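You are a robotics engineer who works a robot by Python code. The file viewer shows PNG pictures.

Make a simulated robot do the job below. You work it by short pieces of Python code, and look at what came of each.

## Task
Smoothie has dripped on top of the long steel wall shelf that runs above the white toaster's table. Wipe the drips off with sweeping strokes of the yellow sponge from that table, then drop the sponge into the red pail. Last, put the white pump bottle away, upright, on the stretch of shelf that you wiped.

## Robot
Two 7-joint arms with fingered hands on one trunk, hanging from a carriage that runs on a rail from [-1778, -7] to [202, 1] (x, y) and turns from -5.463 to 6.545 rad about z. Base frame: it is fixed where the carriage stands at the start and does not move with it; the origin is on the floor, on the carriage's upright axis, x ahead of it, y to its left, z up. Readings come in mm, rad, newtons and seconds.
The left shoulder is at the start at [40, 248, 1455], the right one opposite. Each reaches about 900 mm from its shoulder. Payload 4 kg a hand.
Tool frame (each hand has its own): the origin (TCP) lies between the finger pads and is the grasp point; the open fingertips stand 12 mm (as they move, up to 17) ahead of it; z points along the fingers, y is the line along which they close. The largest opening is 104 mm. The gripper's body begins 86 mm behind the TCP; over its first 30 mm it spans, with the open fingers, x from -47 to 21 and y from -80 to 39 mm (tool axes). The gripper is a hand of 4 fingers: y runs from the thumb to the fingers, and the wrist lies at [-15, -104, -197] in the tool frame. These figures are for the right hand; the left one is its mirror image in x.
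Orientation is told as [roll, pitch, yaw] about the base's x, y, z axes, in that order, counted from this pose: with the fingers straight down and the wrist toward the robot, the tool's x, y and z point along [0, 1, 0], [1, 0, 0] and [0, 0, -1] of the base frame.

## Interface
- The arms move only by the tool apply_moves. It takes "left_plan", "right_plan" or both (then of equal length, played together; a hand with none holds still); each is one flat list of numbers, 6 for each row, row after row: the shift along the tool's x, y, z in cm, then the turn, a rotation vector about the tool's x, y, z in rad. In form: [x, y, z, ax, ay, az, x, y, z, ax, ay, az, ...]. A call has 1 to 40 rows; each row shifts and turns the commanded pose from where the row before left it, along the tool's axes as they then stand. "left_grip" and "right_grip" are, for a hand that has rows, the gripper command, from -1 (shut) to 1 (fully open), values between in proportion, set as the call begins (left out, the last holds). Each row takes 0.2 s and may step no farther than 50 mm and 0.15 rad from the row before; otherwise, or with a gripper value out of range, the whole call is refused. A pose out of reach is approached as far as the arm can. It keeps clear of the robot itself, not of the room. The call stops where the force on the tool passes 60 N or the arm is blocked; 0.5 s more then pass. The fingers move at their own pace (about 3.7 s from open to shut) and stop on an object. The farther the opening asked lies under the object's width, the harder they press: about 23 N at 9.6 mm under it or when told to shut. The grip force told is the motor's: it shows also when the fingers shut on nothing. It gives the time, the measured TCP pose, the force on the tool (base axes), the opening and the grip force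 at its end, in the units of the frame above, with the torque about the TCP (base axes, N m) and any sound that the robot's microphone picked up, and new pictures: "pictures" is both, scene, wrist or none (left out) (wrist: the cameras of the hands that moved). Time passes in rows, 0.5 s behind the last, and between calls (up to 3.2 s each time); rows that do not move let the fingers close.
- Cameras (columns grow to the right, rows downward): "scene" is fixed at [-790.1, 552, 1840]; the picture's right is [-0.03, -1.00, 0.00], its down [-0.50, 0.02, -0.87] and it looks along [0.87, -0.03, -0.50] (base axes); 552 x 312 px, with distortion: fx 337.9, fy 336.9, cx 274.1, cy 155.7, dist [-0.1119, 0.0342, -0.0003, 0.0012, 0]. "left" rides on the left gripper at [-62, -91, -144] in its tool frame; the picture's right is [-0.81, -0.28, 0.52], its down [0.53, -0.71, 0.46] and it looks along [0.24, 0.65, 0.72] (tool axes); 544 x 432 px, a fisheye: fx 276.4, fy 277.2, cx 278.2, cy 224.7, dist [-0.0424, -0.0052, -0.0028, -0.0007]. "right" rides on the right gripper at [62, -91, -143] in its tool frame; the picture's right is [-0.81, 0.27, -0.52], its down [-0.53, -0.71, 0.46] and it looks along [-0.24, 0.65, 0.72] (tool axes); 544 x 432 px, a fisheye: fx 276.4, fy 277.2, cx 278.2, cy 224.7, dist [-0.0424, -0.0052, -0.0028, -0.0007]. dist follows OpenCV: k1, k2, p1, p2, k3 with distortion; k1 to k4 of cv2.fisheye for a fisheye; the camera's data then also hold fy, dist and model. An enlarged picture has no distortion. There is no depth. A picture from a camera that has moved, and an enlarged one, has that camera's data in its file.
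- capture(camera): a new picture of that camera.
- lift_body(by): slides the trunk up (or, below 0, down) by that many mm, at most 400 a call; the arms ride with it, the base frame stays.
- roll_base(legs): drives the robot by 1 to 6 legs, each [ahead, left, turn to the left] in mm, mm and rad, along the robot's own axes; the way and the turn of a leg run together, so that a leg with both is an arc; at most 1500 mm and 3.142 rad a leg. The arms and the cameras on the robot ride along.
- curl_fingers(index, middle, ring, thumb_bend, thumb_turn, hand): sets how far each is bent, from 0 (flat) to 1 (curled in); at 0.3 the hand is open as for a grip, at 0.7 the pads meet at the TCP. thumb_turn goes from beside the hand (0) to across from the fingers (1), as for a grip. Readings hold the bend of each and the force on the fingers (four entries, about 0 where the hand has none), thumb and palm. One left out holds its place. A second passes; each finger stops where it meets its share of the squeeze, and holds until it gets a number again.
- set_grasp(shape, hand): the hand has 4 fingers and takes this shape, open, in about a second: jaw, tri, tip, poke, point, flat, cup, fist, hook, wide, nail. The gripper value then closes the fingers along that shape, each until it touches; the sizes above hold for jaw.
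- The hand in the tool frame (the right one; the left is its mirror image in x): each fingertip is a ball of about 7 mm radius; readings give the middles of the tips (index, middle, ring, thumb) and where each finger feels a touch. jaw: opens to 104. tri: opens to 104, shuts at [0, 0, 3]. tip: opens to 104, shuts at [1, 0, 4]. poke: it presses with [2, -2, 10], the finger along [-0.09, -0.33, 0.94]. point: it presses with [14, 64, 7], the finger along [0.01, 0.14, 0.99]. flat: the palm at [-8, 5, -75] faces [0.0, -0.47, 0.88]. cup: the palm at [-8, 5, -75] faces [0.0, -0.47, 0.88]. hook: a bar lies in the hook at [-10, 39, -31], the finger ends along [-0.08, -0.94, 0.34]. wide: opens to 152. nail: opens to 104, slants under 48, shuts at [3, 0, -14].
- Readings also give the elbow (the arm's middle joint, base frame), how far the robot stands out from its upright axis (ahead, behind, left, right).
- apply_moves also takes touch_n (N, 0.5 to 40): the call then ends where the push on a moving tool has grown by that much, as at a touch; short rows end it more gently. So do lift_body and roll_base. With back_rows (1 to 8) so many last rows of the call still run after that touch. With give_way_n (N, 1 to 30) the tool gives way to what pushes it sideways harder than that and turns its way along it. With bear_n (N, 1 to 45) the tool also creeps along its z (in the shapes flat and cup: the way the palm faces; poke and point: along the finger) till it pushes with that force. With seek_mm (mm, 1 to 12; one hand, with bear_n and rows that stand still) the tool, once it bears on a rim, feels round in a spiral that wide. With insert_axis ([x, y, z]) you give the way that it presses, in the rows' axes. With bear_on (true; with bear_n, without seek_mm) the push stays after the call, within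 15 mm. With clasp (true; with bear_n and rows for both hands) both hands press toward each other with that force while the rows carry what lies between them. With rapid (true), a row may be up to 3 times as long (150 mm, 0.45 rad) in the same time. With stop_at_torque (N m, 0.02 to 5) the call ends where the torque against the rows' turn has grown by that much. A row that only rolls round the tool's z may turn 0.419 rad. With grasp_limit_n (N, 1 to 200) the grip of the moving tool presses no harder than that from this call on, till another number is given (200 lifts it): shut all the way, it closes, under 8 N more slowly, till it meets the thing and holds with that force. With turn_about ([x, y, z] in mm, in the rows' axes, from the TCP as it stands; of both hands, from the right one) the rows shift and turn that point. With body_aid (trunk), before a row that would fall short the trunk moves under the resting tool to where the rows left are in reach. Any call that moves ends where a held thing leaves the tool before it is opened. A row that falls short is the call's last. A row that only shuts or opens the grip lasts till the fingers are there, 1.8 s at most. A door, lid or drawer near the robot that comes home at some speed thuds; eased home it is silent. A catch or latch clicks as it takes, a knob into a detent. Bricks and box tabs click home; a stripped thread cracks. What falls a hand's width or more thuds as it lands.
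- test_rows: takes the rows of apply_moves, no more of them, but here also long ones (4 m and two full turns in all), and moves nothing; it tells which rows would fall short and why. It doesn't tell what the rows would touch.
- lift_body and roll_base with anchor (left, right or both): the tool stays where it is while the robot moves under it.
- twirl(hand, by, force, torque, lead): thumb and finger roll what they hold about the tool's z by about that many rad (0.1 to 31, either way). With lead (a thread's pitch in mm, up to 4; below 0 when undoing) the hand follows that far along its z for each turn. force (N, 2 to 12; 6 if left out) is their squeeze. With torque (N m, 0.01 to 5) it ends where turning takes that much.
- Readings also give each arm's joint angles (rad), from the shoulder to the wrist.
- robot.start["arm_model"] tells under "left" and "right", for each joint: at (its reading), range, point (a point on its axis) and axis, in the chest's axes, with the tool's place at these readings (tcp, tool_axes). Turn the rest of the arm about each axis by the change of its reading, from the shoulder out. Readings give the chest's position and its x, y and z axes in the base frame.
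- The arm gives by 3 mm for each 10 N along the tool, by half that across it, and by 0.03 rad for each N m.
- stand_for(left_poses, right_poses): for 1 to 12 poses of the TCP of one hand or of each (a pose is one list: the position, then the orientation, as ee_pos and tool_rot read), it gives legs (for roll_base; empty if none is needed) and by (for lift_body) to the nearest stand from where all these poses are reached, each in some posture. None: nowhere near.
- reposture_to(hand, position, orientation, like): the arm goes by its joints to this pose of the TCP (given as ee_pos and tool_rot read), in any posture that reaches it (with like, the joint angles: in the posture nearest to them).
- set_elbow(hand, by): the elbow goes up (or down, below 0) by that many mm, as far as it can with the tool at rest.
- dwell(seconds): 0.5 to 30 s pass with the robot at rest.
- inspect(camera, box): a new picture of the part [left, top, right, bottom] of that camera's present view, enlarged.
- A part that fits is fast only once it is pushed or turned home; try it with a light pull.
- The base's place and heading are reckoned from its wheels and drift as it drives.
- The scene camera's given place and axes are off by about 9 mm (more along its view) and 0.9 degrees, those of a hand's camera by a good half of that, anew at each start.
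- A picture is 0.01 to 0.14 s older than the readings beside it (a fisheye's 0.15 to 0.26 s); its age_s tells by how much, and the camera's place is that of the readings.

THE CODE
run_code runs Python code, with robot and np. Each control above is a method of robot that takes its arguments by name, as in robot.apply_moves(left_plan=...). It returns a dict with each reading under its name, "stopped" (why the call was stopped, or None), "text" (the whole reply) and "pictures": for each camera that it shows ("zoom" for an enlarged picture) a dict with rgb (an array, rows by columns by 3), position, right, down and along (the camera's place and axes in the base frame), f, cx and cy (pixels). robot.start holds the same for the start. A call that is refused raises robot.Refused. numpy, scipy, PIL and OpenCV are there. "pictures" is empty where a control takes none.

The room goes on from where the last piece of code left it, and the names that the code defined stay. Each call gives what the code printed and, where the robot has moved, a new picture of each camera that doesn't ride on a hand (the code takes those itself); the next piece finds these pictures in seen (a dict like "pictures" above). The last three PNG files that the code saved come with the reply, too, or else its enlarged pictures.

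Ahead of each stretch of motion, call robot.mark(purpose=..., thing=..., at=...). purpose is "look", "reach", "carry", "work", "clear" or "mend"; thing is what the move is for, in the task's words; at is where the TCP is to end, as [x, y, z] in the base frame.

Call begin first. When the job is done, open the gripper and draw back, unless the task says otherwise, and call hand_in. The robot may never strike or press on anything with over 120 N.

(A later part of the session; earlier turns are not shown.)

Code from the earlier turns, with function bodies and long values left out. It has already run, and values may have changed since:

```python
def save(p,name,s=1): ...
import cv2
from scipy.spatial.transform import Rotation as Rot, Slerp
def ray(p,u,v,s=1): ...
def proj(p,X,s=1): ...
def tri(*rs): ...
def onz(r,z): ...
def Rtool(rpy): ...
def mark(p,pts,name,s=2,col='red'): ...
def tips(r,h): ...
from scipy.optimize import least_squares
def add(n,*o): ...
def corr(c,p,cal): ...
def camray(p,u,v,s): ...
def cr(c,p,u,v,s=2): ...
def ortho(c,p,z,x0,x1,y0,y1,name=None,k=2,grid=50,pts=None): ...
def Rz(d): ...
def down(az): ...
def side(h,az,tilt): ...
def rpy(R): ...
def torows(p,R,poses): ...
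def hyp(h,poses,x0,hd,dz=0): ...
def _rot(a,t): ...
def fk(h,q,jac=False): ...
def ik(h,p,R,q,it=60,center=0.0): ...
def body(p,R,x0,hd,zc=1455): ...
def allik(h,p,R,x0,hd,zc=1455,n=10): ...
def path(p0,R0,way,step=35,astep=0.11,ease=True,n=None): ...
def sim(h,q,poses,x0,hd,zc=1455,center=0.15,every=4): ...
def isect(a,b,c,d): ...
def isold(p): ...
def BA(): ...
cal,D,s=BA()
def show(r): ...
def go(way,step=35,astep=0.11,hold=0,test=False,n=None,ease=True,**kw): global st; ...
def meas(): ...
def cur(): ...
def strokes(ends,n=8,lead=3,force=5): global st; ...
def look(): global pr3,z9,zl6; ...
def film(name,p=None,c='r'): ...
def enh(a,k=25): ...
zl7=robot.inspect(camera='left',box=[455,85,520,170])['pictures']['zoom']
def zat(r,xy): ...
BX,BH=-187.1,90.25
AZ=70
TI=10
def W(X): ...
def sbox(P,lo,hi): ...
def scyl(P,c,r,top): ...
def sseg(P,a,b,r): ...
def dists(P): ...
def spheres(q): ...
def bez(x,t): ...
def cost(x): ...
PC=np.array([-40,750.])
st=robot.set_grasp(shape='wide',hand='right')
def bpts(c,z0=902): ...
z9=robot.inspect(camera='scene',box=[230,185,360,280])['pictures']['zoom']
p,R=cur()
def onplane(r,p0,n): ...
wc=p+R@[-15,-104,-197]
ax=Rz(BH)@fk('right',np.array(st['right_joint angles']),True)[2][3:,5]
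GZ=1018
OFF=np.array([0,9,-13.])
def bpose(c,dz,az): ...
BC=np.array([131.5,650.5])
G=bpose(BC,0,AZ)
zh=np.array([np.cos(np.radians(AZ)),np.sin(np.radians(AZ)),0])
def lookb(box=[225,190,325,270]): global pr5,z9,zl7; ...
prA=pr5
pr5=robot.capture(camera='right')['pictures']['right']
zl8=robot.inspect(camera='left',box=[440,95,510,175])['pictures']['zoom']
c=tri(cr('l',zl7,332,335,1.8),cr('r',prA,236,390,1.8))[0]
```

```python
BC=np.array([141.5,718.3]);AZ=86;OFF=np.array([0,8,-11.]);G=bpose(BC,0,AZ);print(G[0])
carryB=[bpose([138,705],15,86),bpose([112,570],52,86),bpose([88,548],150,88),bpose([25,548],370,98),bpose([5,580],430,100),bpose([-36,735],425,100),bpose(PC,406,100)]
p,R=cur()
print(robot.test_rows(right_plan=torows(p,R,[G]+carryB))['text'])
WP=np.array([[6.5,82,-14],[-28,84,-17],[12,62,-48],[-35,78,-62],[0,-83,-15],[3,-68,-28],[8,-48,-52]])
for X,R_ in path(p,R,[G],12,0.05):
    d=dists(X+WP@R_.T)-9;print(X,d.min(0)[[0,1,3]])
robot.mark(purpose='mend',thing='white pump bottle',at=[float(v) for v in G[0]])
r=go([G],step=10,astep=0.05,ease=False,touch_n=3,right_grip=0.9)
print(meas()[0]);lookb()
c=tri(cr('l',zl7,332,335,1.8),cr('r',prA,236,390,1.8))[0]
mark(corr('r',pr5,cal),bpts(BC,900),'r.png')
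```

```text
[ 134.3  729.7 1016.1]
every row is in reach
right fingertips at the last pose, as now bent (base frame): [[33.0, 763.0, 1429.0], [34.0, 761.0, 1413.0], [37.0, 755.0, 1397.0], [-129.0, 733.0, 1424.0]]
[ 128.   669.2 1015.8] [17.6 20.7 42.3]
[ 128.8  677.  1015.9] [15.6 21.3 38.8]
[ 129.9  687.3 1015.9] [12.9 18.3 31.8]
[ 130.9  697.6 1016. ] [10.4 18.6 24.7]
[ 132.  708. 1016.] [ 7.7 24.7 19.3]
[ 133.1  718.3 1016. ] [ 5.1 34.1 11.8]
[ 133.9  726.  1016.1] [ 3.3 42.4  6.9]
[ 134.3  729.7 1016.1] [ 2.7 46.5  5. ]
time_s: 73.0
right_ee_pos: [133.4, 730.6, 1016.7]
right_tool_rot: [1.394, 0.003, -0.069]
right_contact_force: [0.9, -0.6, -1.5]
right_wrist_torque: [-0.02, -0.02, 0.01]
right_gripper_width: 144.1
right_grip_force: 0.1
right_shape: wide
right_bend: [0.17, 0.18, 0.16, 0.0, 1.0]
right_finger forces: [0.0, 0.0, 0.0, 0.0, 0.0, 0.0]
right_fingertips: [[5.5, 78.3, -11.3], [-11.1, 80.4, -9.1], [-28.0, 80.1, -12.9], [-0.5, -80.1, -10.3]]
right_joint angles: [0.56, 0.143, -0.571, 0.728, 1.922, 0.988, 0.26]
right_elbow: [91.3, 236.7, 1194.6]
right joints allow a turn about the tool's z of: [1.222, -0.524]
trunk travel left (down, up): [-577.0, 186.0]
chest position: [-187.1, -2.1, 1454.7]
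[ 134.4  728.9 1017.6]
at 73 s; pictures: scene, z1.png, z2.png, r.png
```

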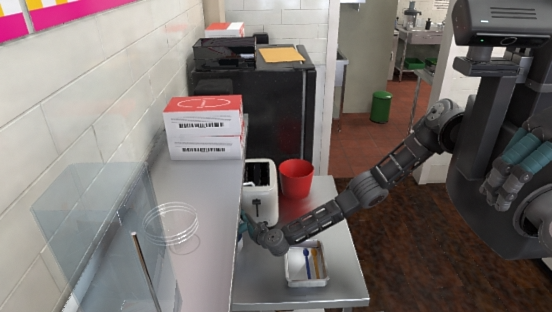

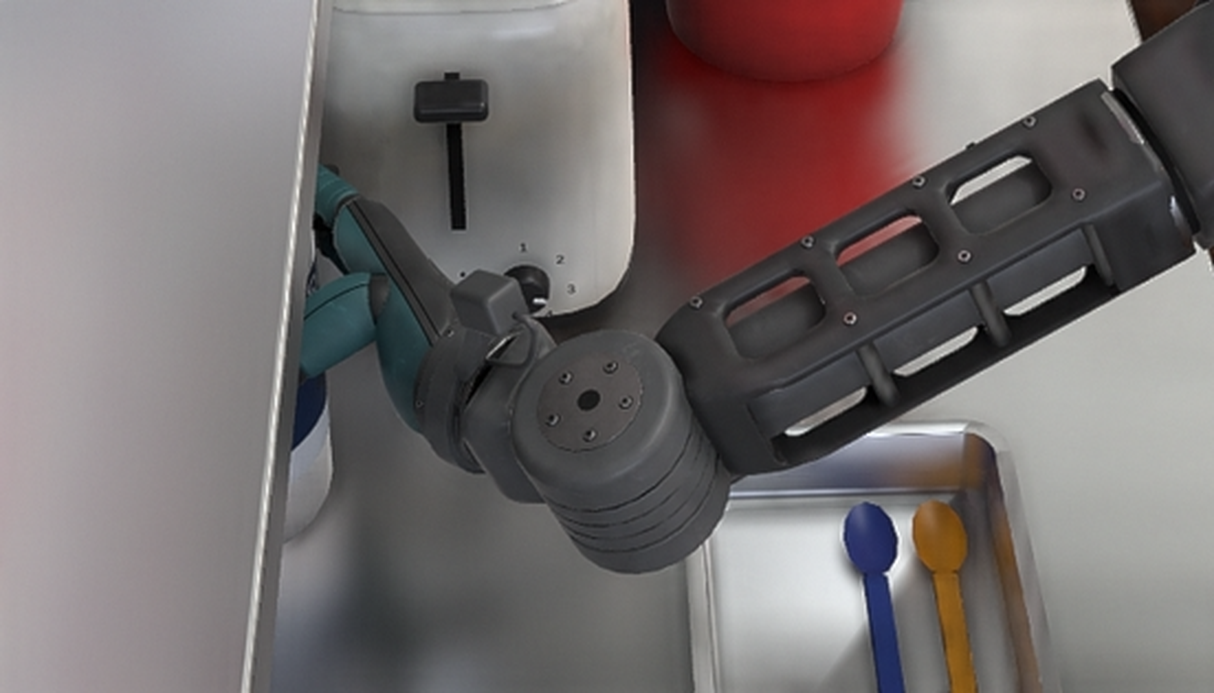

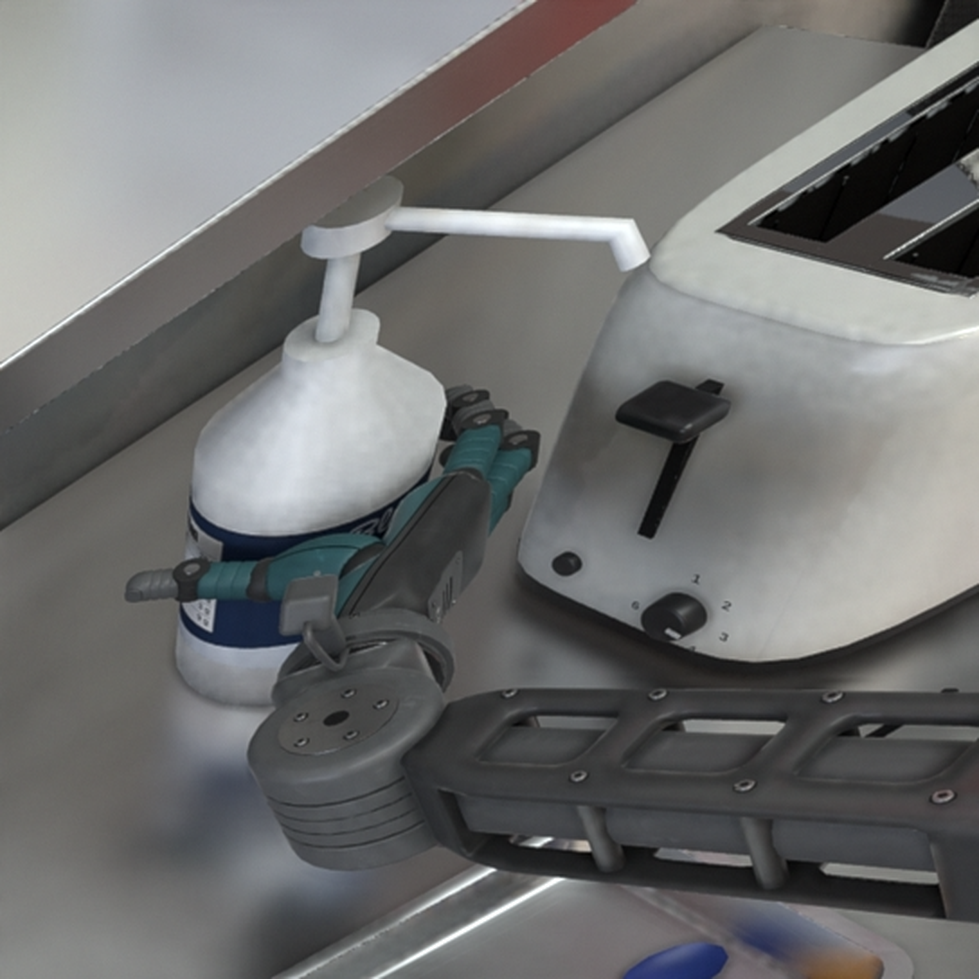

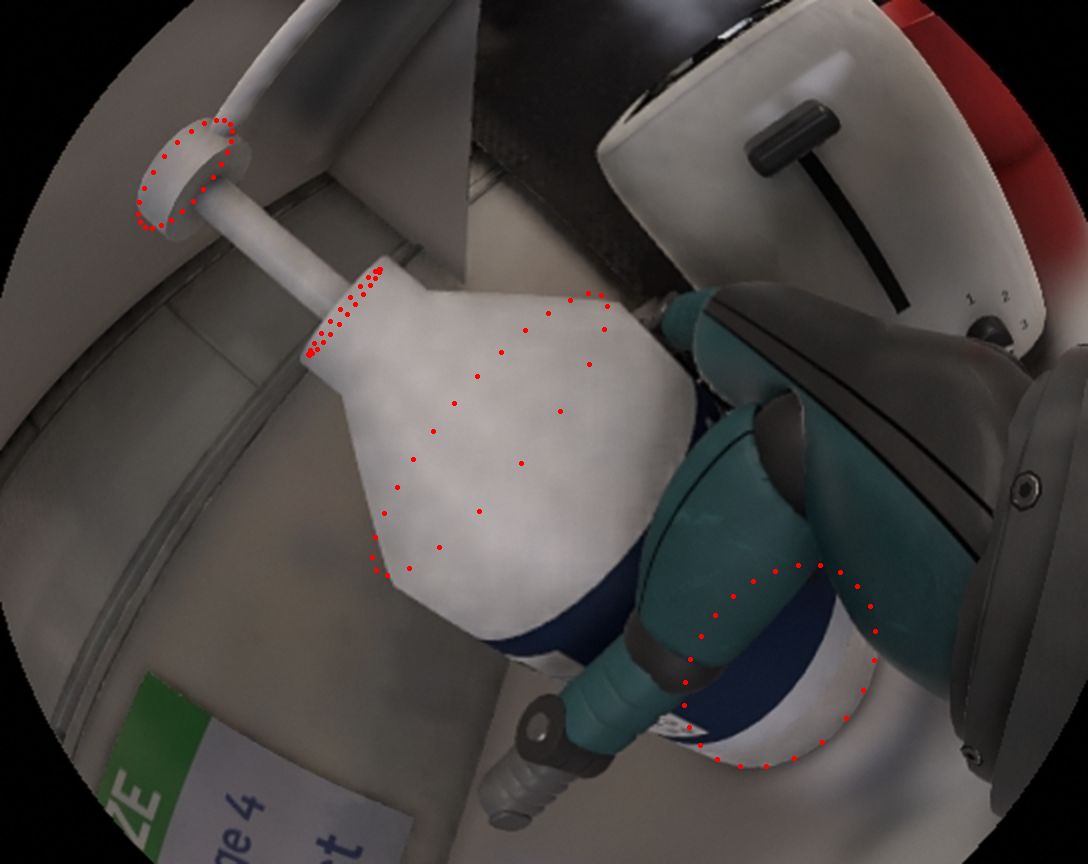

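```python
robot.mark(purpose='reach',thing='white pump bottle',at=[134,730,1017])
st=robot.apply_moves(right_plan=[0.]*6*3,right_grip=-1);show(st)
lookb();mark(corr('r',pr5,cal),bpts(BC,900),'r.png')
```

```text
time_s: 75.8
right_ee_pos: [136.2, 729.8, 1017.3]
right_tool_rot: [1.399, 0.0, -0.071]
right_contact_force: [4.2, -2.2, 0.6]
right_mean force: [2.07, -0.79, 0.11]
right_wrist_torque: [0.12, -0.1, 0.03]
right_gripper_width: 103.7
right_grip_force: 23.4
right_shape: wide
right_bend: [0.28, 0.36, 0.35, 0.38, 0.97]
right_finger forces: [35.2, 8.6, 1.2, 0.0, 37.1, 0.0]
right_fingertips: [[5.7, 61.0, 1.8], [-11.1, 51.5, 4.3], [-26.4, 53.1, 0.3], [-0.3, -58.3, 1.7]]
right_touch: [[8.2, 40.3, -34.8], [-10.3, 45.6, 3.1], [-26.8, 46.7, 1.2], [2.1, -49.0, -28.2]]
right_joint angles: [0.559, 0.147, -0.571, 0.728, 1.916, 0.991, 0.265]
right_elbow: [89.4, 234.9, 1194.9]
right joints allow a turn about the tool's z of: [1.222, -0.524]
trunk travel left (down, up): [-577.0, 186.0]
chest position: [-186.7, -2.3, 1454.7]
at 76 s; pictures: scene, z1.png, z2.png, r.png
```

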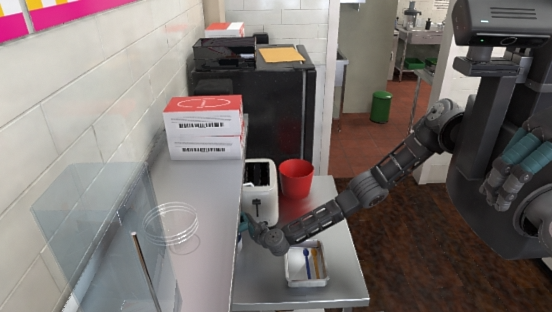

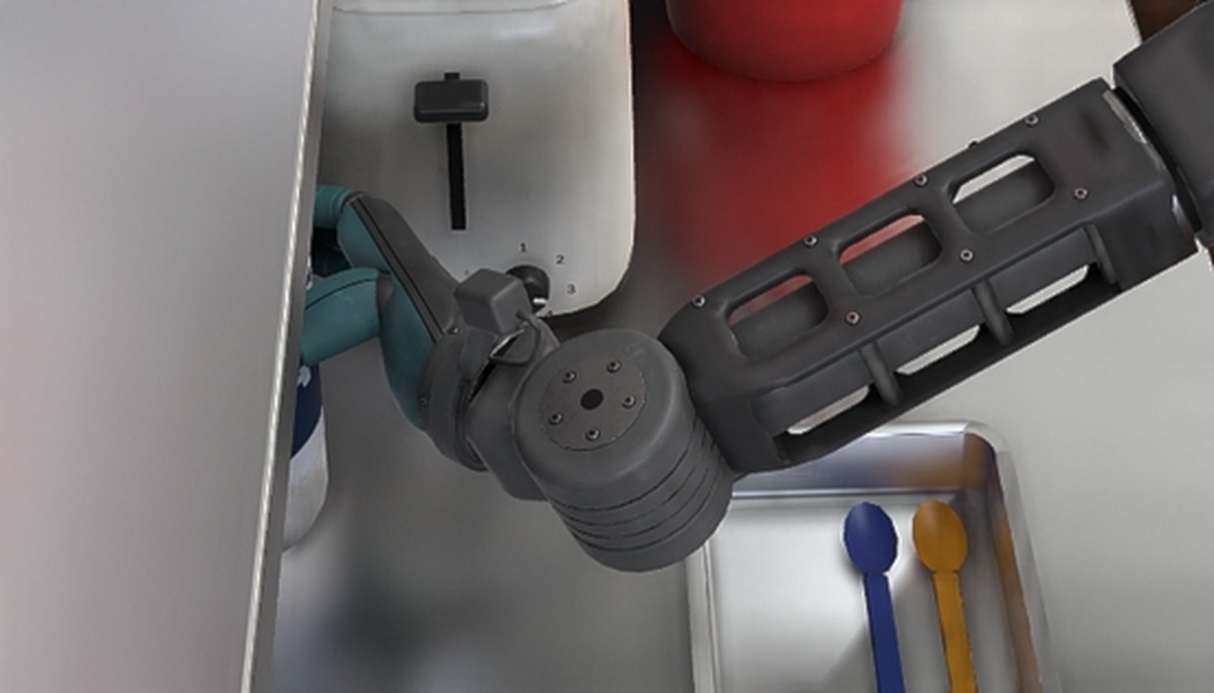

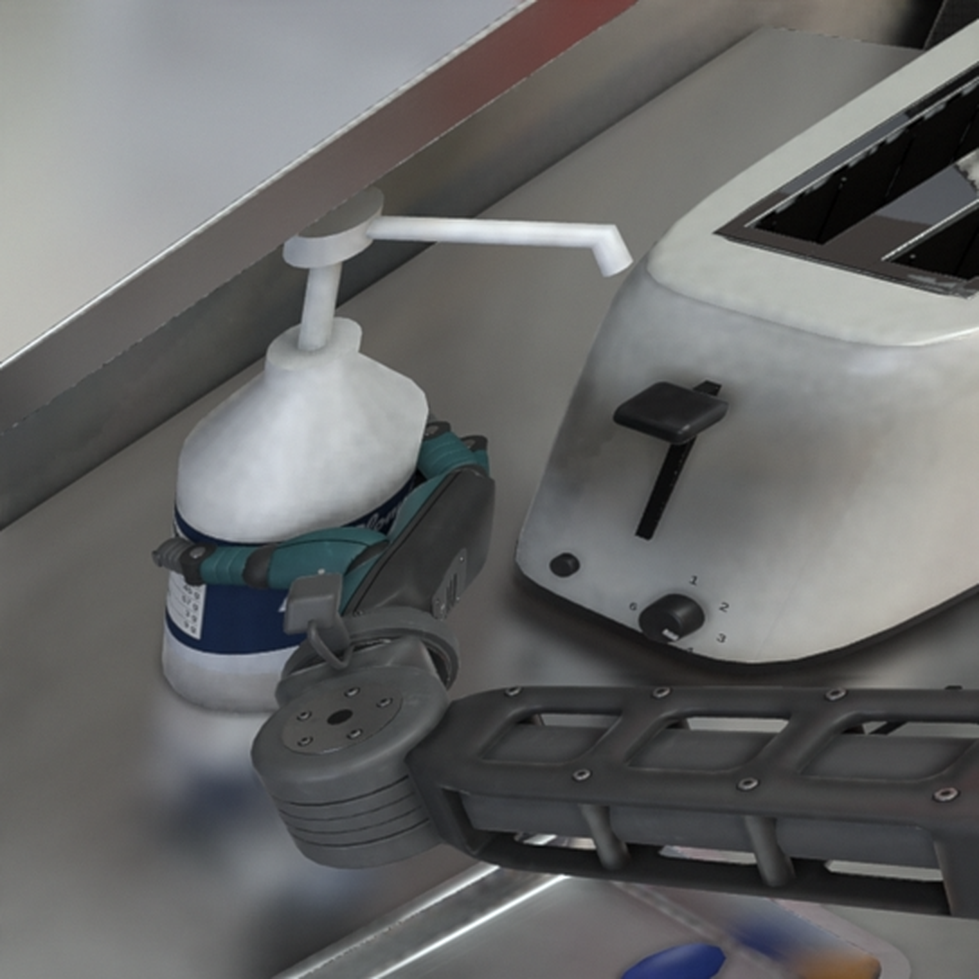

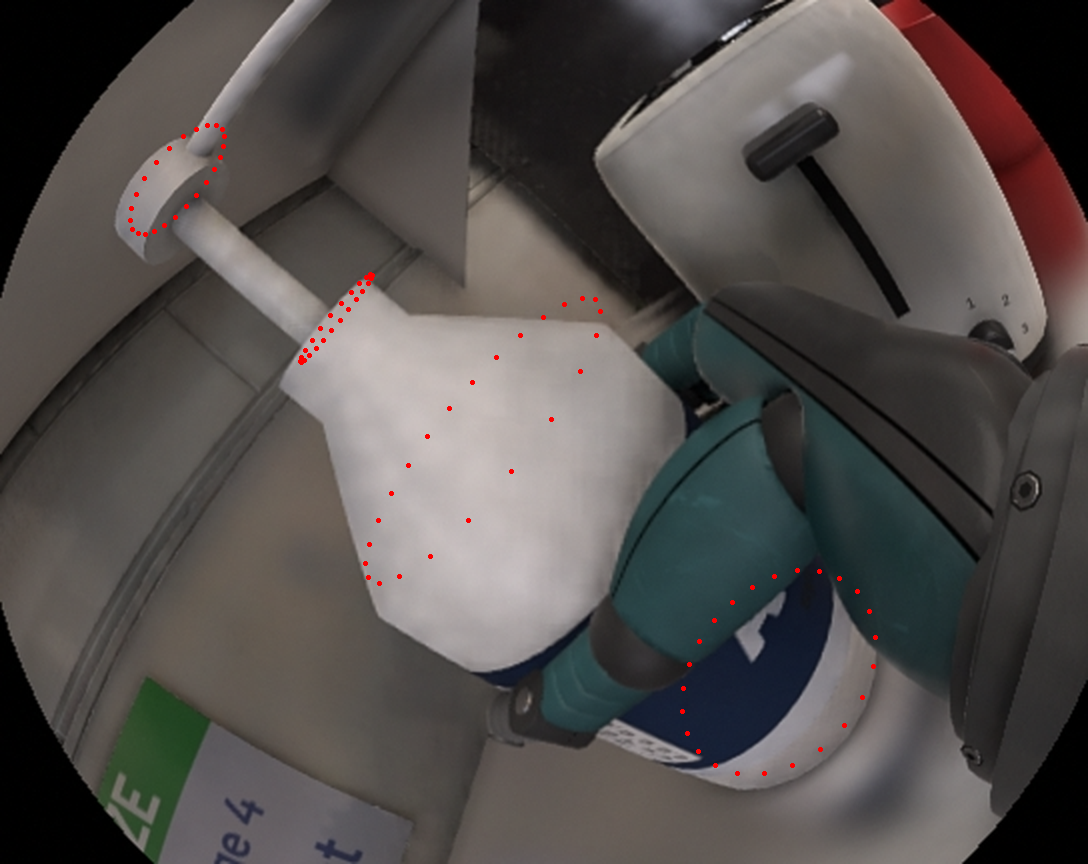

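```python
pG,RG=cur();prG=pr5;print(pG)
OFF=np.array([0,-2.3,-9.5]);cG=pG+RG@OFF;print(cG)
def bpose(c,dz,daz):
    R=Rz(daz)@RG;return np.r_[c[0],c[1],cG[2]+dz]-R@OFF,R
robot.mark(purpose='carry',thing='white pump bottle',at=[-40,760,1418])
r=go([bpose(cG[:2]+[-1,-6],18,0),bpose([112,640],26,0),bpose([102,590],32,1)],step=16,hold=3)
lookb([225,180,325,260])
```

```text
[ 137.3  728.1 1017. ]
[ 134.3  718.9 1018.6]
time_s: 79.9
right_ee_pos: [102.1, 602.4, 1048.2]
right_tool_rot: [1.391, 0.002, -0.049]
right_contact_force: [-0.2, 0.4, -14.8]
right_mean force: [-0.07, -0.04, -14.88]
right_wrist_torque: [0.15, -0.06, -0.03]
right_gripper_width: 93.0
right_grip_force: 22.8
right_shape: wide
right_bend: [0.26, 0.35, 0.35, 0.37, 0.97]
right_finger forces: [36.5, 9.3, 3.7, 0.1, 49.2, 0.0]
right_fingertips: [[4.0, 63.5, 1.0], [-11.9, 51.8, 3.5], [-29.1, 53.1, -0.2], [-0.7, -56.7, 1.2]]
right_touch: [[6.8, 45.3, -25.1], [-11.7, 47.9, 3.8], [-29.8, 48.3, -1.0], [1.7, -47.6, -22.4]]
right_joint angles: [0.126, 0.311, -0.553, 1.478, 2.002, 1.187, -0.01]
right_elbow: [145.3, 106.6, 1147.7]
right joints allow a turn about the tool's z of: [1.222, -6.283]
trunk travel left (down, up): [-577.0, 186.0]
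chest position: [-188.1, -2.1, 1455.5]
at 80 s; pictures: scene, r.png, z1.png, z2.png
```

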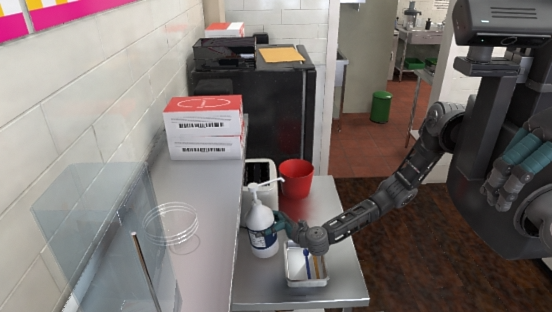

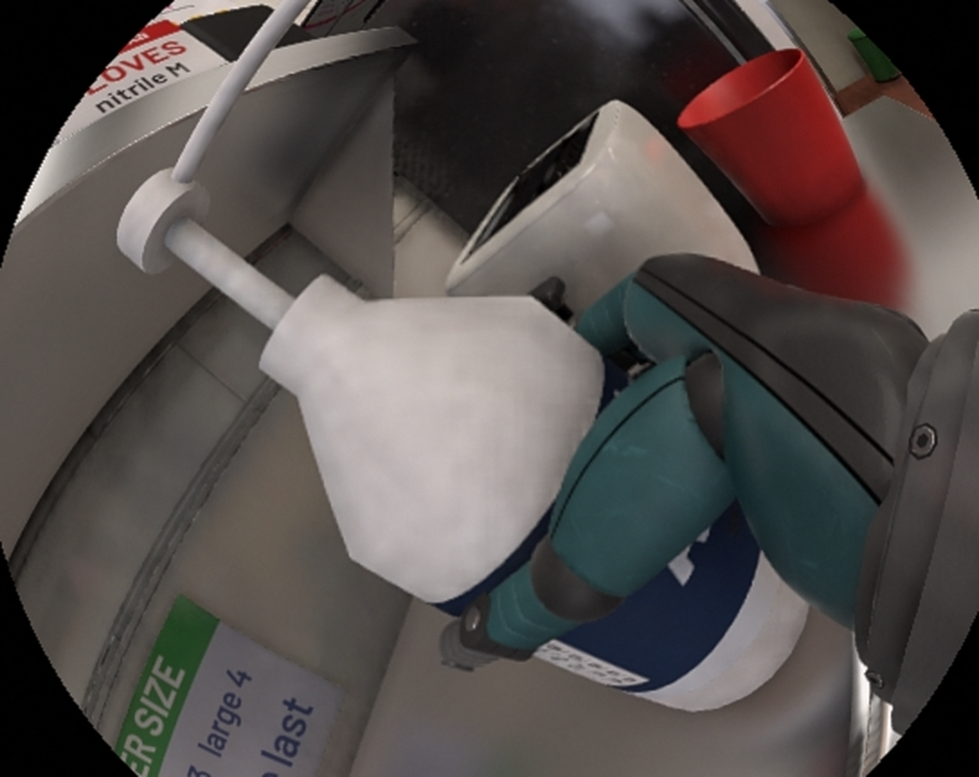

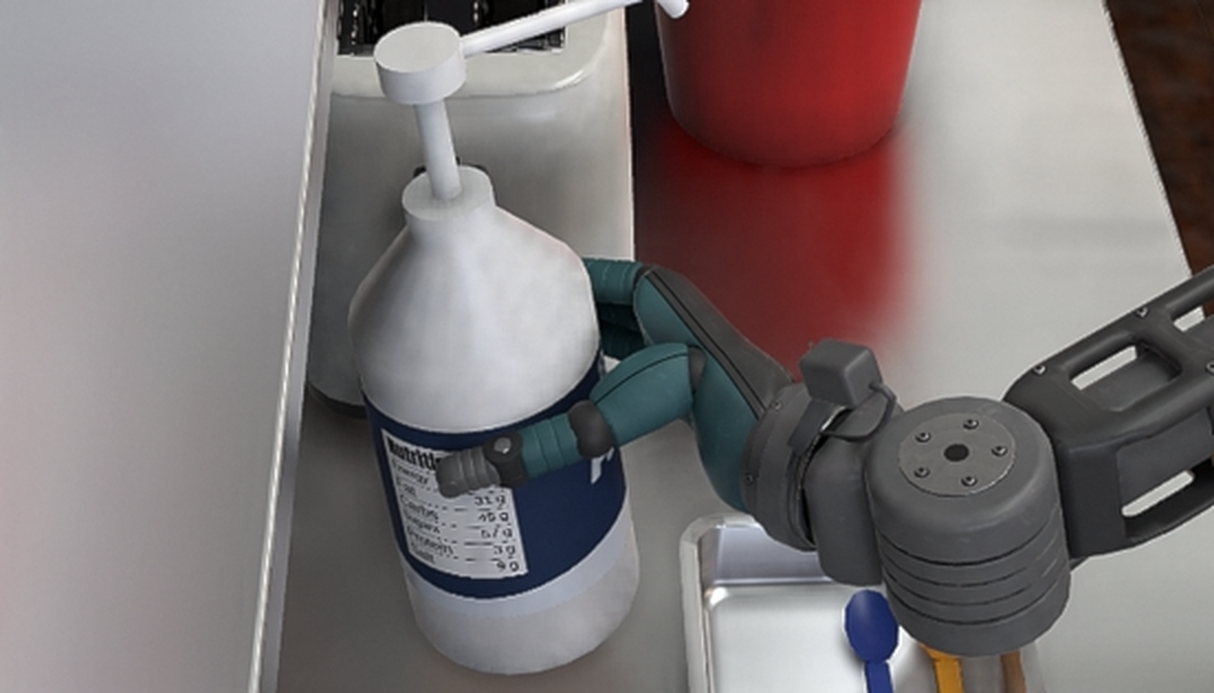

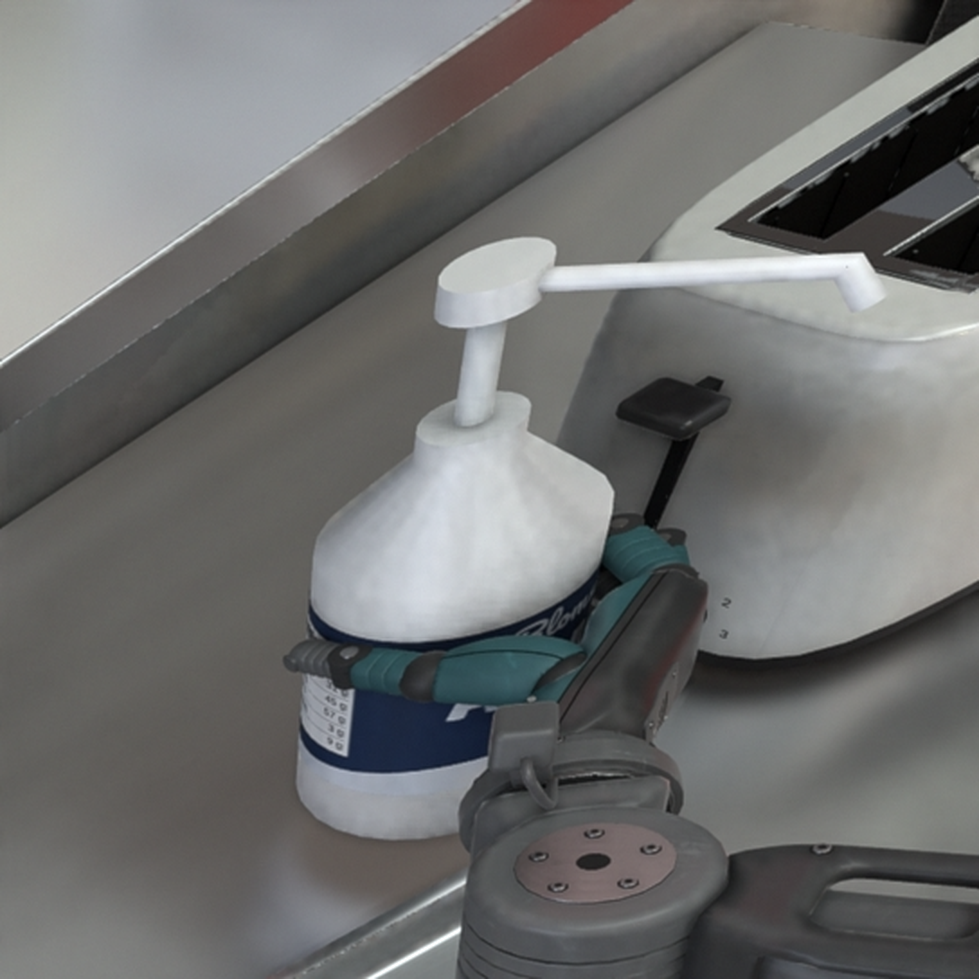

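```python
top=tri(cr('s',z9,419,48,2.2),cr('l',zl7,497,265,1.8));nk=tri(cr('s',z9,447,194,2.2),cr('l',zl7,473,419,1.8),cr('r',pr5,292,321,1.8));print(top,nk)
def fitcyl(sil,pts,c0,r0=None):
    rs=[cr(c,p,u,v,s_) for c,p,u,v,s_ in sil]
    def res(x):
        a=np.array([x[2],x[3],1]);a/=np.linalg.norm(a);c=np.array([x[0],x[1],c0[2]]);r=[]
        for o,d in rs:
            n=np.cross(d,a);n/=np.linalg.norm(n);r.append(abs((c-o)@n)-(r0 or x[4]))
        for P in pts: r+=list(np.cross(P-c,a))
        return r
    s=least_squares(res,[c0[0],c0[1],0,0,49.5]);return s.x,s.fun
sil=[('s',z9,360,372,2.2),('s',z9,399,550,2.2),('s',z9,601,345,2.2),('s',z9,628,495,2.2),('l',zl7,309,600,1.8),('l',zl7,300,730,1.8),('l',zl7,608,530,1.8)]
p,R=cur();x,f=fitcyl(sil,[top[0],nk[0]],p);print(x[:2],np.degrees(x[2:4]),x[4],f)
ax=np.array([x[2],x[3],1]);ax/=np.linalg.norm(ax);bot=top[0]-ax*285.5;print('bottom',bot,'tool',R.T@(bot-p),R.T@(top[0]-p))
prB=robot.capture(camera='right')['pictures']['right']
def shift(a,b,box):
    x0,y0,x1,y1=box;A=cv2.cvtColor(a['rgb'],cv2.COLOR_RGB2GRAY)[y0:y1,x0:x1].astype(np.float32);B=cv2.cvtColor(b['rgb'],cv2.COLOR_RGB2GRAY)[y0:y1,x0:x1].astype(np.float32)
    return cv2.findTransformECC(A,B,np.eye(2,3,dtype=np.float32),cv2.MOTION_TRANSLATION)[1][:,2]
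print(shift(pr5,prB,[55,80,130,160]),shift(pr5,prB,[300,350,420,400]))
print(robot.capture(camera='scene')['text'])
```

```text
(array([ 104.2,  615.9, 1211.4]), [0.6, 0.6]) (array([ 103.1,  606.6, 1142.9]), [1.8, 1.1, 2.7])
[ 99. 595.] [2.  7.3] 49.60794086744548 [-0.3  0.1 -0.3  0.2  0.5 -0.1 -0.1  0.2  0.4 -0.1 -0.4 -0.8  0.1]
bottom [ 94.4 580.  928.4] tool [-121.8   -7.7   -1.6] [163.2   0.1 -15.4]
[-0. -0.] [ 0. -0.]
taken
at 80 s; pictures: none, as the robot has not moved
```

```python
p,R=cur();cG=np.array([x[0],x[1],p[2]]);OFF=R.T@(cG-p)
v=np.cross(ax,[0,0,1]);RG=Rot.from_rotvec(v/np.linalg.norm(v)*np.arcsin(np.linalg.norm(v))).as_matrix()@R
way=[bpose([97,576],38,0),bpose([85,553],120,2),bpose([25,552],340,11),bpose([5,578],408,13),bpose([-35,725],404,13),bpose([-40,751],388,13)]
robot.mark(purpose='carry',thing='white pump bottle',at=[float(t) for t in way[-1][0]-[0,0,15]])
prB=pr5
r=go(way,step=25,astep=0.05,hold=3)
pr5=robot.capture(camera='right')['pictures']['right'];save(pr5,'r.png',1.8)
z9=robot.inspect(camera='scene',box=[140,70,270,210])['pictures']['zoom'];save(z9,'z1.png',3)
zl7=robot.inspect(camera='left',box=[350,2,445,90])['pictures']['zoom'];save(zl7,'z2.png',2)
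```

```text
time_s: 86.7
right_ee_pos: [-37.4, 762.6, 1436.6]
right_tool_rot: [1.523, -0.026, 0.171]
right_contact_force: [-0.7, -0.2, -14.5]
right_mean force: [0.22, 0.15, -14.98]
right_wrist_torque: [0.1, 0.01, -0.03]
right_gripper_width: 93.0
right_grip_force: 22.7
right_shape: wide
right_bend: [0.27, 0.36, 0.35, 0.37, 0.98]
right_finger forces: [31.9, 8.2, 3.3, 0.1, 44.4, 0.0]
right_fingertips: [[3.7, 62.3, 1.3], [-11.9, 51.8, 3.5], [-28.5, 53.3, 1.9], [-1.0, -57.6, 0.8]]
right_touch: [[5.6, 45.3, -25.2], [-11.8, 47.5, 2.2], [-28.1, 47.9, -0.4], [0.0, -48.1, -21.7]]
right_joint angles: [0.845, 0.099, -0.565, 1.501, 2.402, 1.241, -0.677]
right_elbow: [78.2, 300.2, 1257.8]
right joints allow a turn about the tool's z of: [1.571, -3.84]
trunk travel left (down, up): [-577.0, 186.0]
chest position: [-188.4, -2.2, 1455.6]
at 87 s; pictures: scene, r.png, z1.png, z2.png
```

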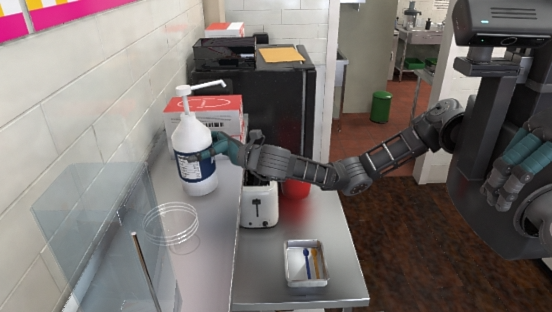

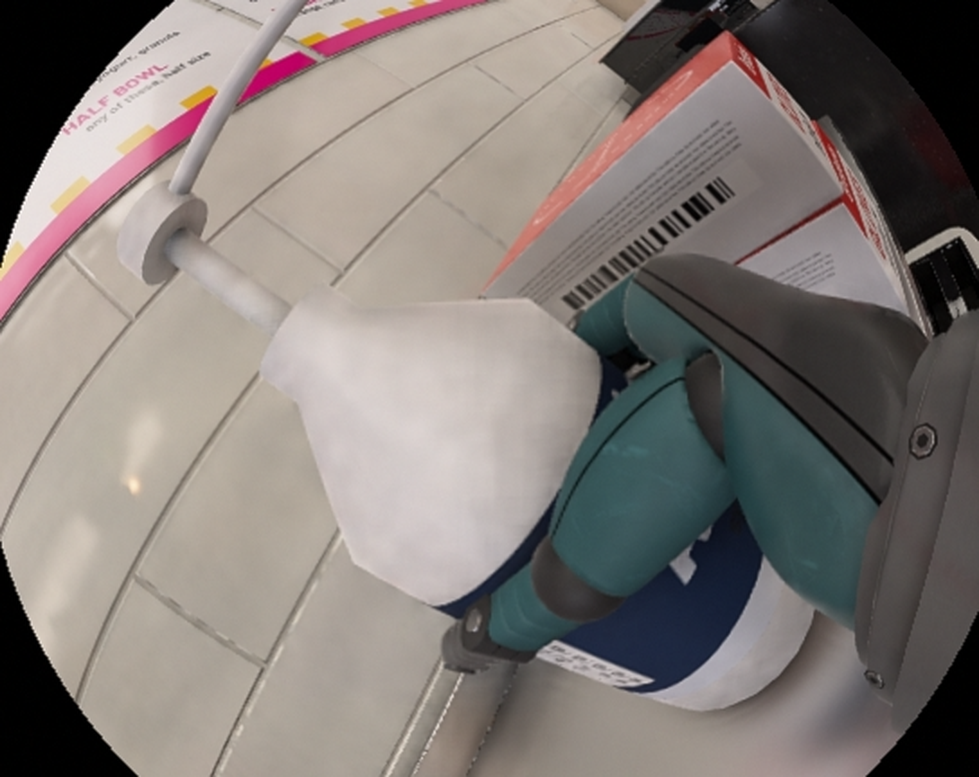

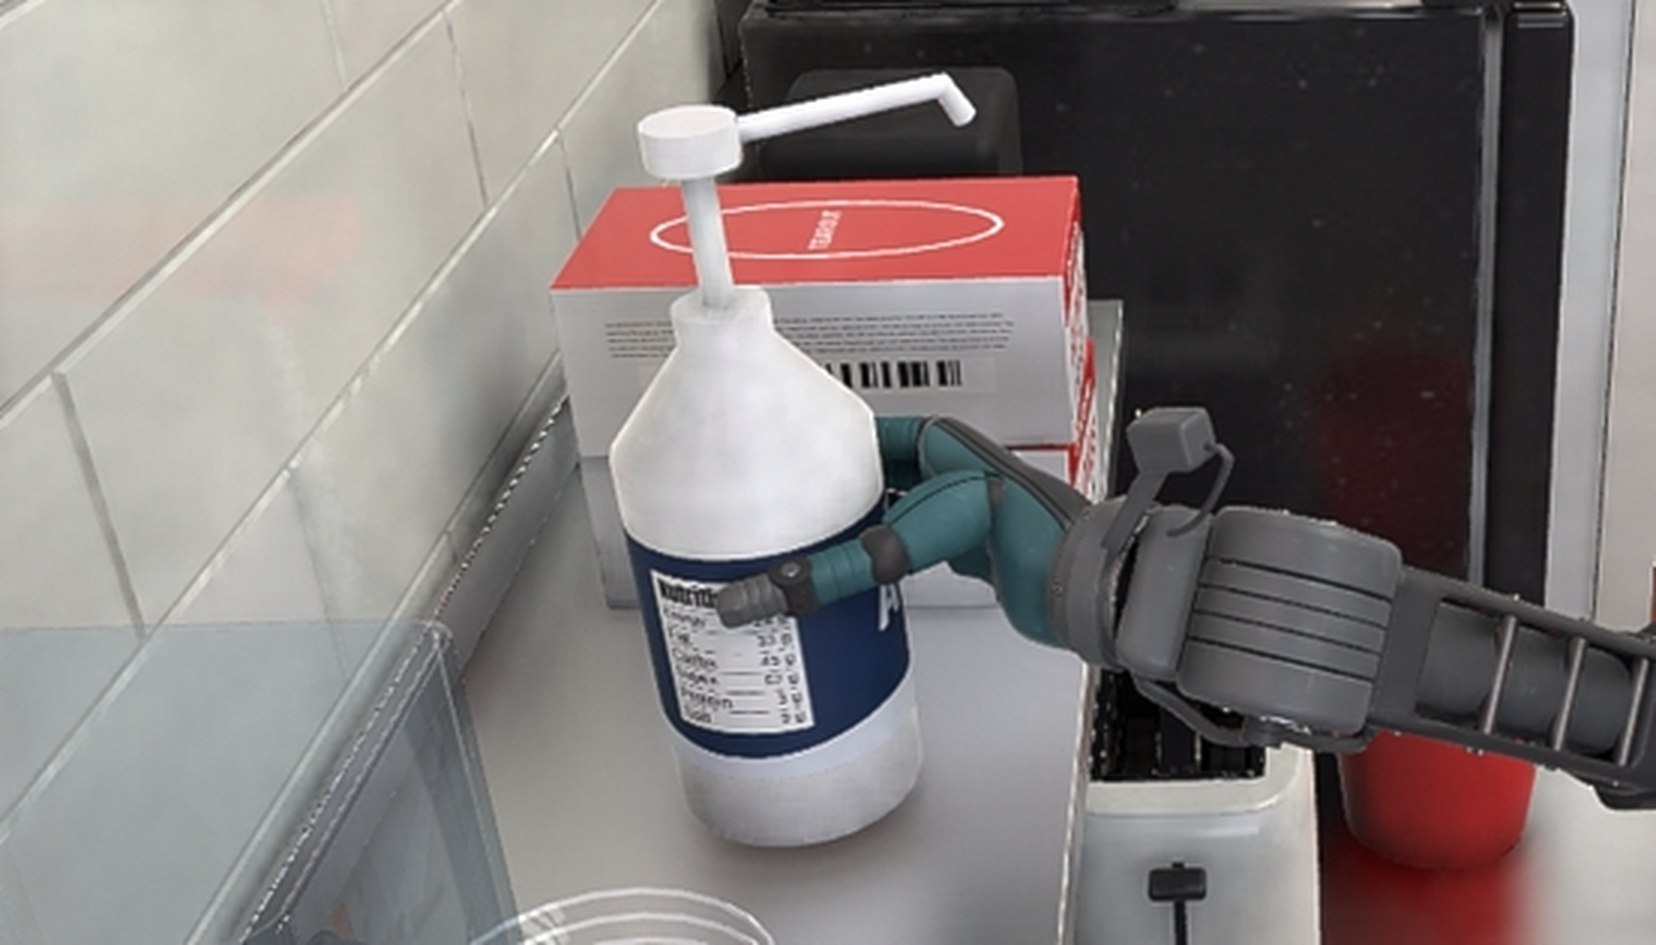

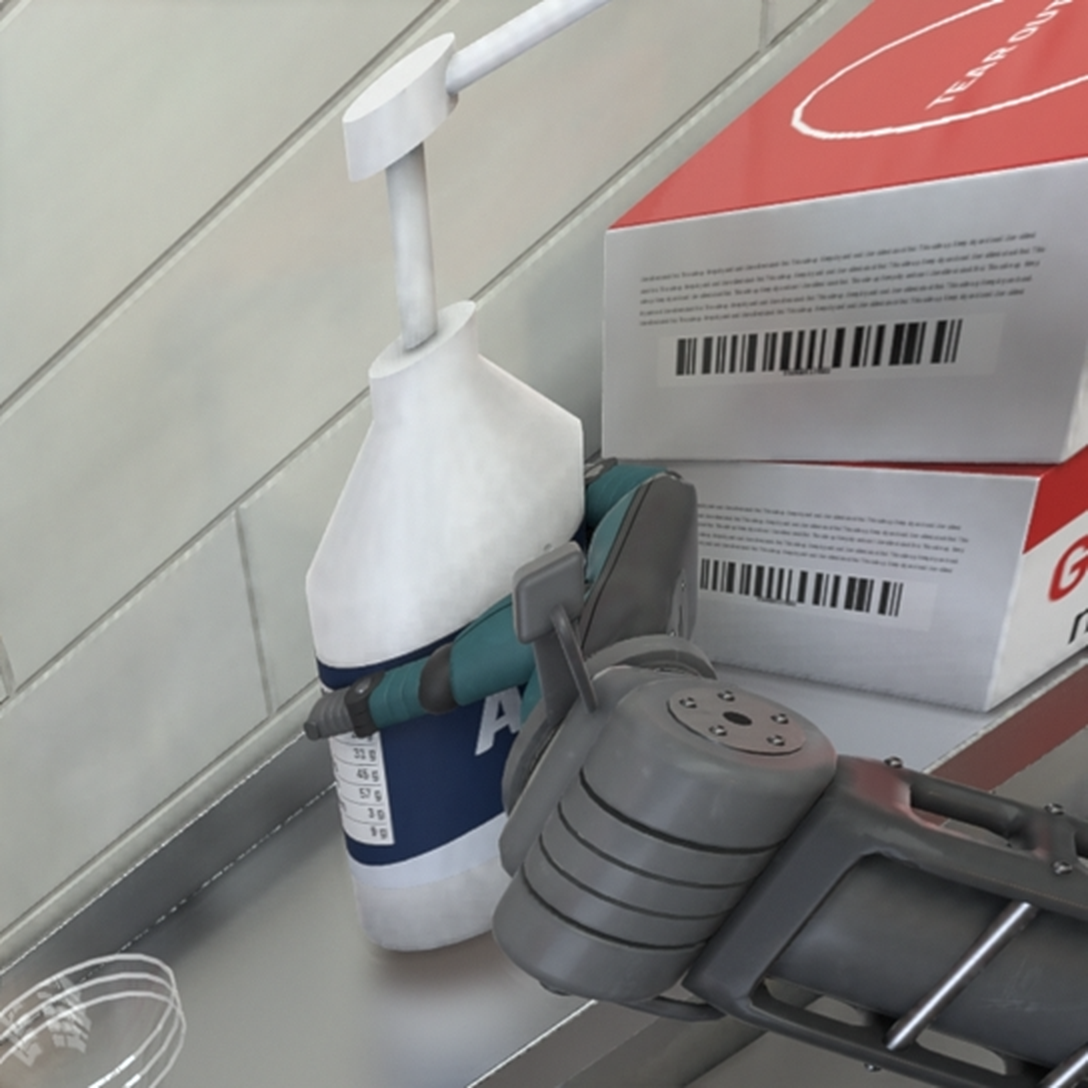

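```python
top=tri(cr('s',z9,688,122,3),cr('l',zl7,399,78,2));nk=tri(cr('s',z9,719,303,3),cr('l',zl7,422,340,2));print(top,nk)
sil=[('s',z9,625,530,3),('s',z9,665,720,3),('s',z9,884,488,3),('s',z9,909,665,3),('l',zl7,317,660,2),('l',zl7,346,845,2),('l',zl7,584,470,2)]
p,R=cur();x,f=fitcyl(sil,[top[0],nk[0]],p);print(x[:2],np.degrees(x[2:4]),x[4],f)
if np.abs(np.degrees(x[2:4])).max()<2.5:
    robot.mark(purpose='carry',thing='white pump bottle',at=[-37,762,1420])
    r=go([(p+[0,0,-26],R)],step=3,ease=False,touch_n=13)
    print(meas()[0])
    pr5=robot.capture(camera='right')['pictures']['right'];save(pr5,'r.png',1.5)
    z9=robot.inspect(camera='scene',box=[140,70,270,210])['pictures']['zoom'];save(z9,'z1.png',2)
```

```text
(array([ -38. ,  759.7, 1597.9]), [1.9, 1.9]) (array([ -37. ,  758.7, 1528.3]), [1.6, 1.6])
[-36.2 756.4] [-0.6  1.2] 49.72305119532829 [-0.1 -0.1 -0.  -0.  -0.   0.2  0.1 -0.1  0.2 -0.   0.3 -0.1  0. ]
time_s: 89.2
right_ee_pos: [-39.4, 758.3, 1420.3]
right_tool_rot: [1.522, -0.028, 0.171]
right_contact_force: [0.8, -1.5, -7.1]
right_wrist_torque: [0.13, -0.02, -0.01]
right_gripper_width: 92.9
right_grip_force: 22.8
right_shape: wide
right_bend: [0.27, 0.36, 0.35, 0.37, 0.97]
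right_finger forces: [30.5, 8.8, 4.1, 0.1, 42.8, 0.0]
right_fingertips: [[5.2, 62.5, 1.1], [-11.5, 50.7, 3.9], [-28.5, 52.1, 0.6], [1.4, -58.2, 0.6]]
right_touch: [[6.7, 45.5, -24.0], [-10.6, 47.0, 3.2], [-28.2, 46.6, 0.1], [2.2, -47.5, -22.0]]
right_joint angles: [0.82, 0.112, -0.585, 1.504, 2.388, 1.239, -0.644]
right_elbow: [78.1, 295.4, 1251.7]
right joints allow a turn about the tool's z of: [1.571, -3.84]
trunk travel left (down, up): [-576.0, 187.0]
chest position: [-188.1, -1.8, 1453.6]
stopped in row 9 (right hand): the force on the tool changed by as much as was asked; the commanded pose now lies on the row's line, as far along as the tool got
[ -38.5  758.9 1421.2]
at 89 s; pictures: scene, r.png, z1.png
```

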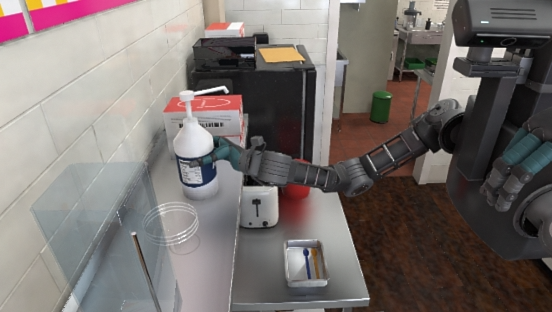

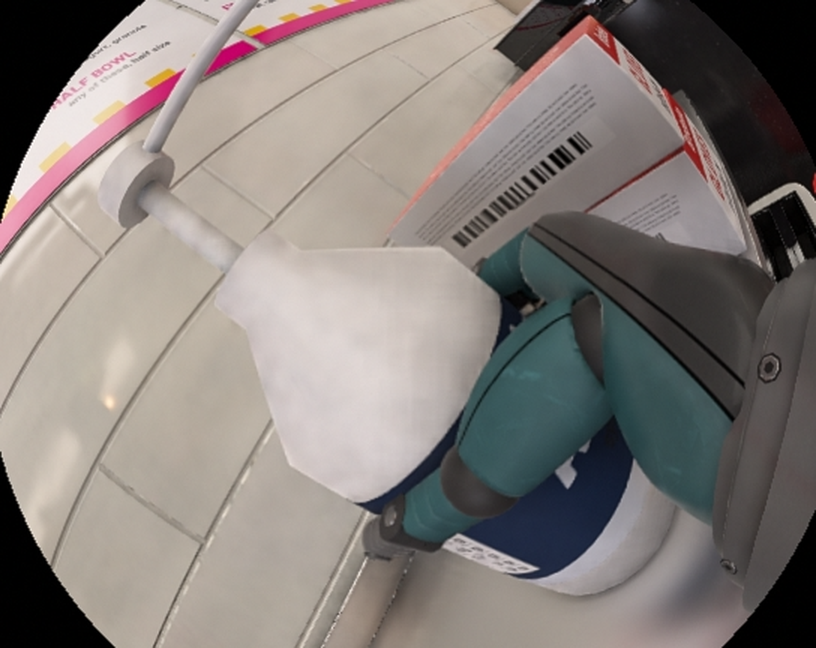

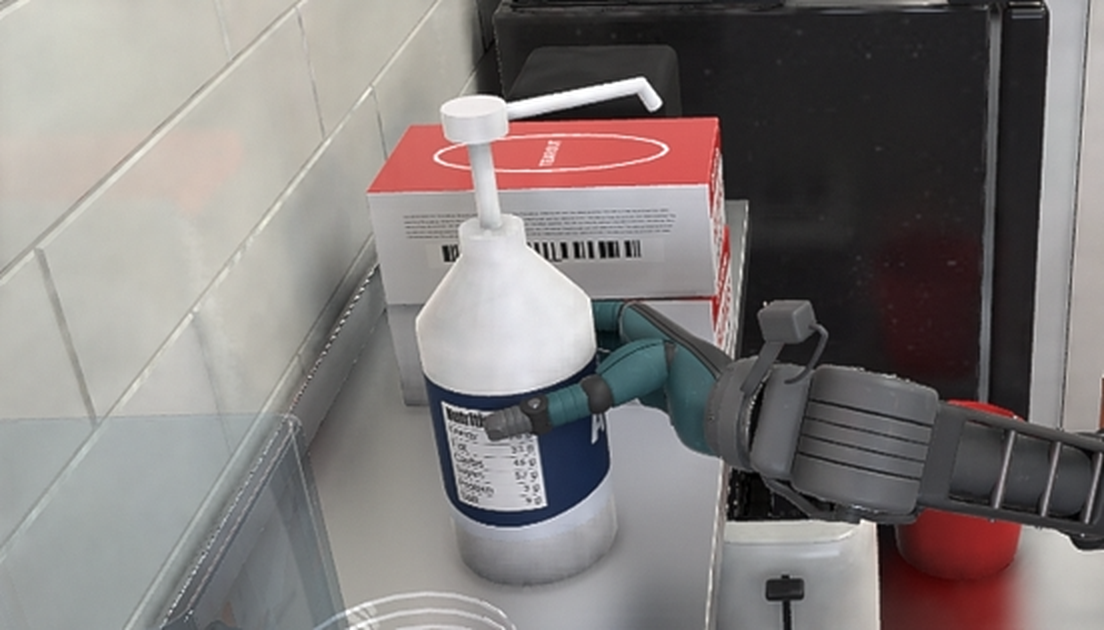

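```python
p,R=cur();zh=R[:,2]*[1,1,0];zh/=np.linalg.norm(zh);end=p-zh*175
robot.mark(purpose='clear',thing='white pump bottle',at=[float(t) for t in end])
st=robot.apply_moves(right_plan=[0.]*6*2,right_grip=1);show(st)
if st['right_gripper_width']>135 and max(st['right_finger forces'])<1:
    r=go([(end,R)],step=25,hold=1)
pr5=robot.capture(camera='right')['pictures']['right'];save(pr5,'r.png',1.5)
z9=robot.inspect(camera='scene',box=[140,70,270,250])['pictures']['zoom'];save(z9,'z1.png',2.4)
pl9=robot.capture(camera='left')['pictures']['left'];save(pl9,'l.png',2)
```

```text
time_s: 91.7
right_ee_pos: [-38.7, 759.1, 1420.5]
right_tool_rot: [1.52, -0.027, 0.172]
right_contact_force: [-0.1, -0.9, 0.1]
right_mean force: [-0.09, -0.69, -1.82]
right_wrist_torque: [-0.01, -0.04, -0.01]
right_gripper_width: 151.3
right_grip_force: 0.1
right_shape: wide
right_bend: [0.14, 0.16, 0.13, 0.0, 1.0]
right_finger forces: [0.0, 0.0, 0.0, 0.0, 0.1, 0.0]
right_fingertips: [[6.0, 83.0, -14.6], [-11.4, 82.9, -13.1], [-27.5, 84.2, -16.6], [-0.4, -84.1, -15.9]]
right_joint angles: [0.815, 0.112, -0.583, 1.51, 2.389, 1.241, -0.648]
right_elbow: [80.2, 294.0, 1249.3]
right joints allow a turn about the tool's z of: [1.571, -3.84]
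trunk travel left (down, up): [-576.0, 187.0]
chest position: [-188.0, -1.3, 1453.7]
time_s: 94.0
right_ee_pos: [-8.3, 588.0, 1419.7]
right_tool_rot: [1.52, -0.027, 0.174]
right_contact_force: [0.1, -0.3, 0.9]
right_wrist_torque: [-0.02, 0.0, 0.01]
right_gripper_width: 151.3
right_grip_force: 0.0
right_shape: wide
right_bend: [0.14, 0.16, 0.13, 0.0, 1.0]
right_finger forces: [0.2, 0.1, 0.0, 0.0, 0.0, 0.0]
right_fingertips: [[6.0, 83.0, -14.6], [-11.4, 82.9, -13.1], [-27.5, 84.2, -16.6], [-0.4, -84.1, -15.9]]
right_joint angles: [0.476, 0.288, -0.583, 2.192, 2.372, 1.501, -0.826]
right_elbow: [134.9, 210.5, 1185.5]
right joints allow a turn about the tool's z of: [1.222, -6.283]
trunk travel left (down, up): [-576.0, 187.0]
chest position: [-188.0, -1.3, 1453.4]
at 94 s; pictures: scene, r.png, z1.png, l.png
```

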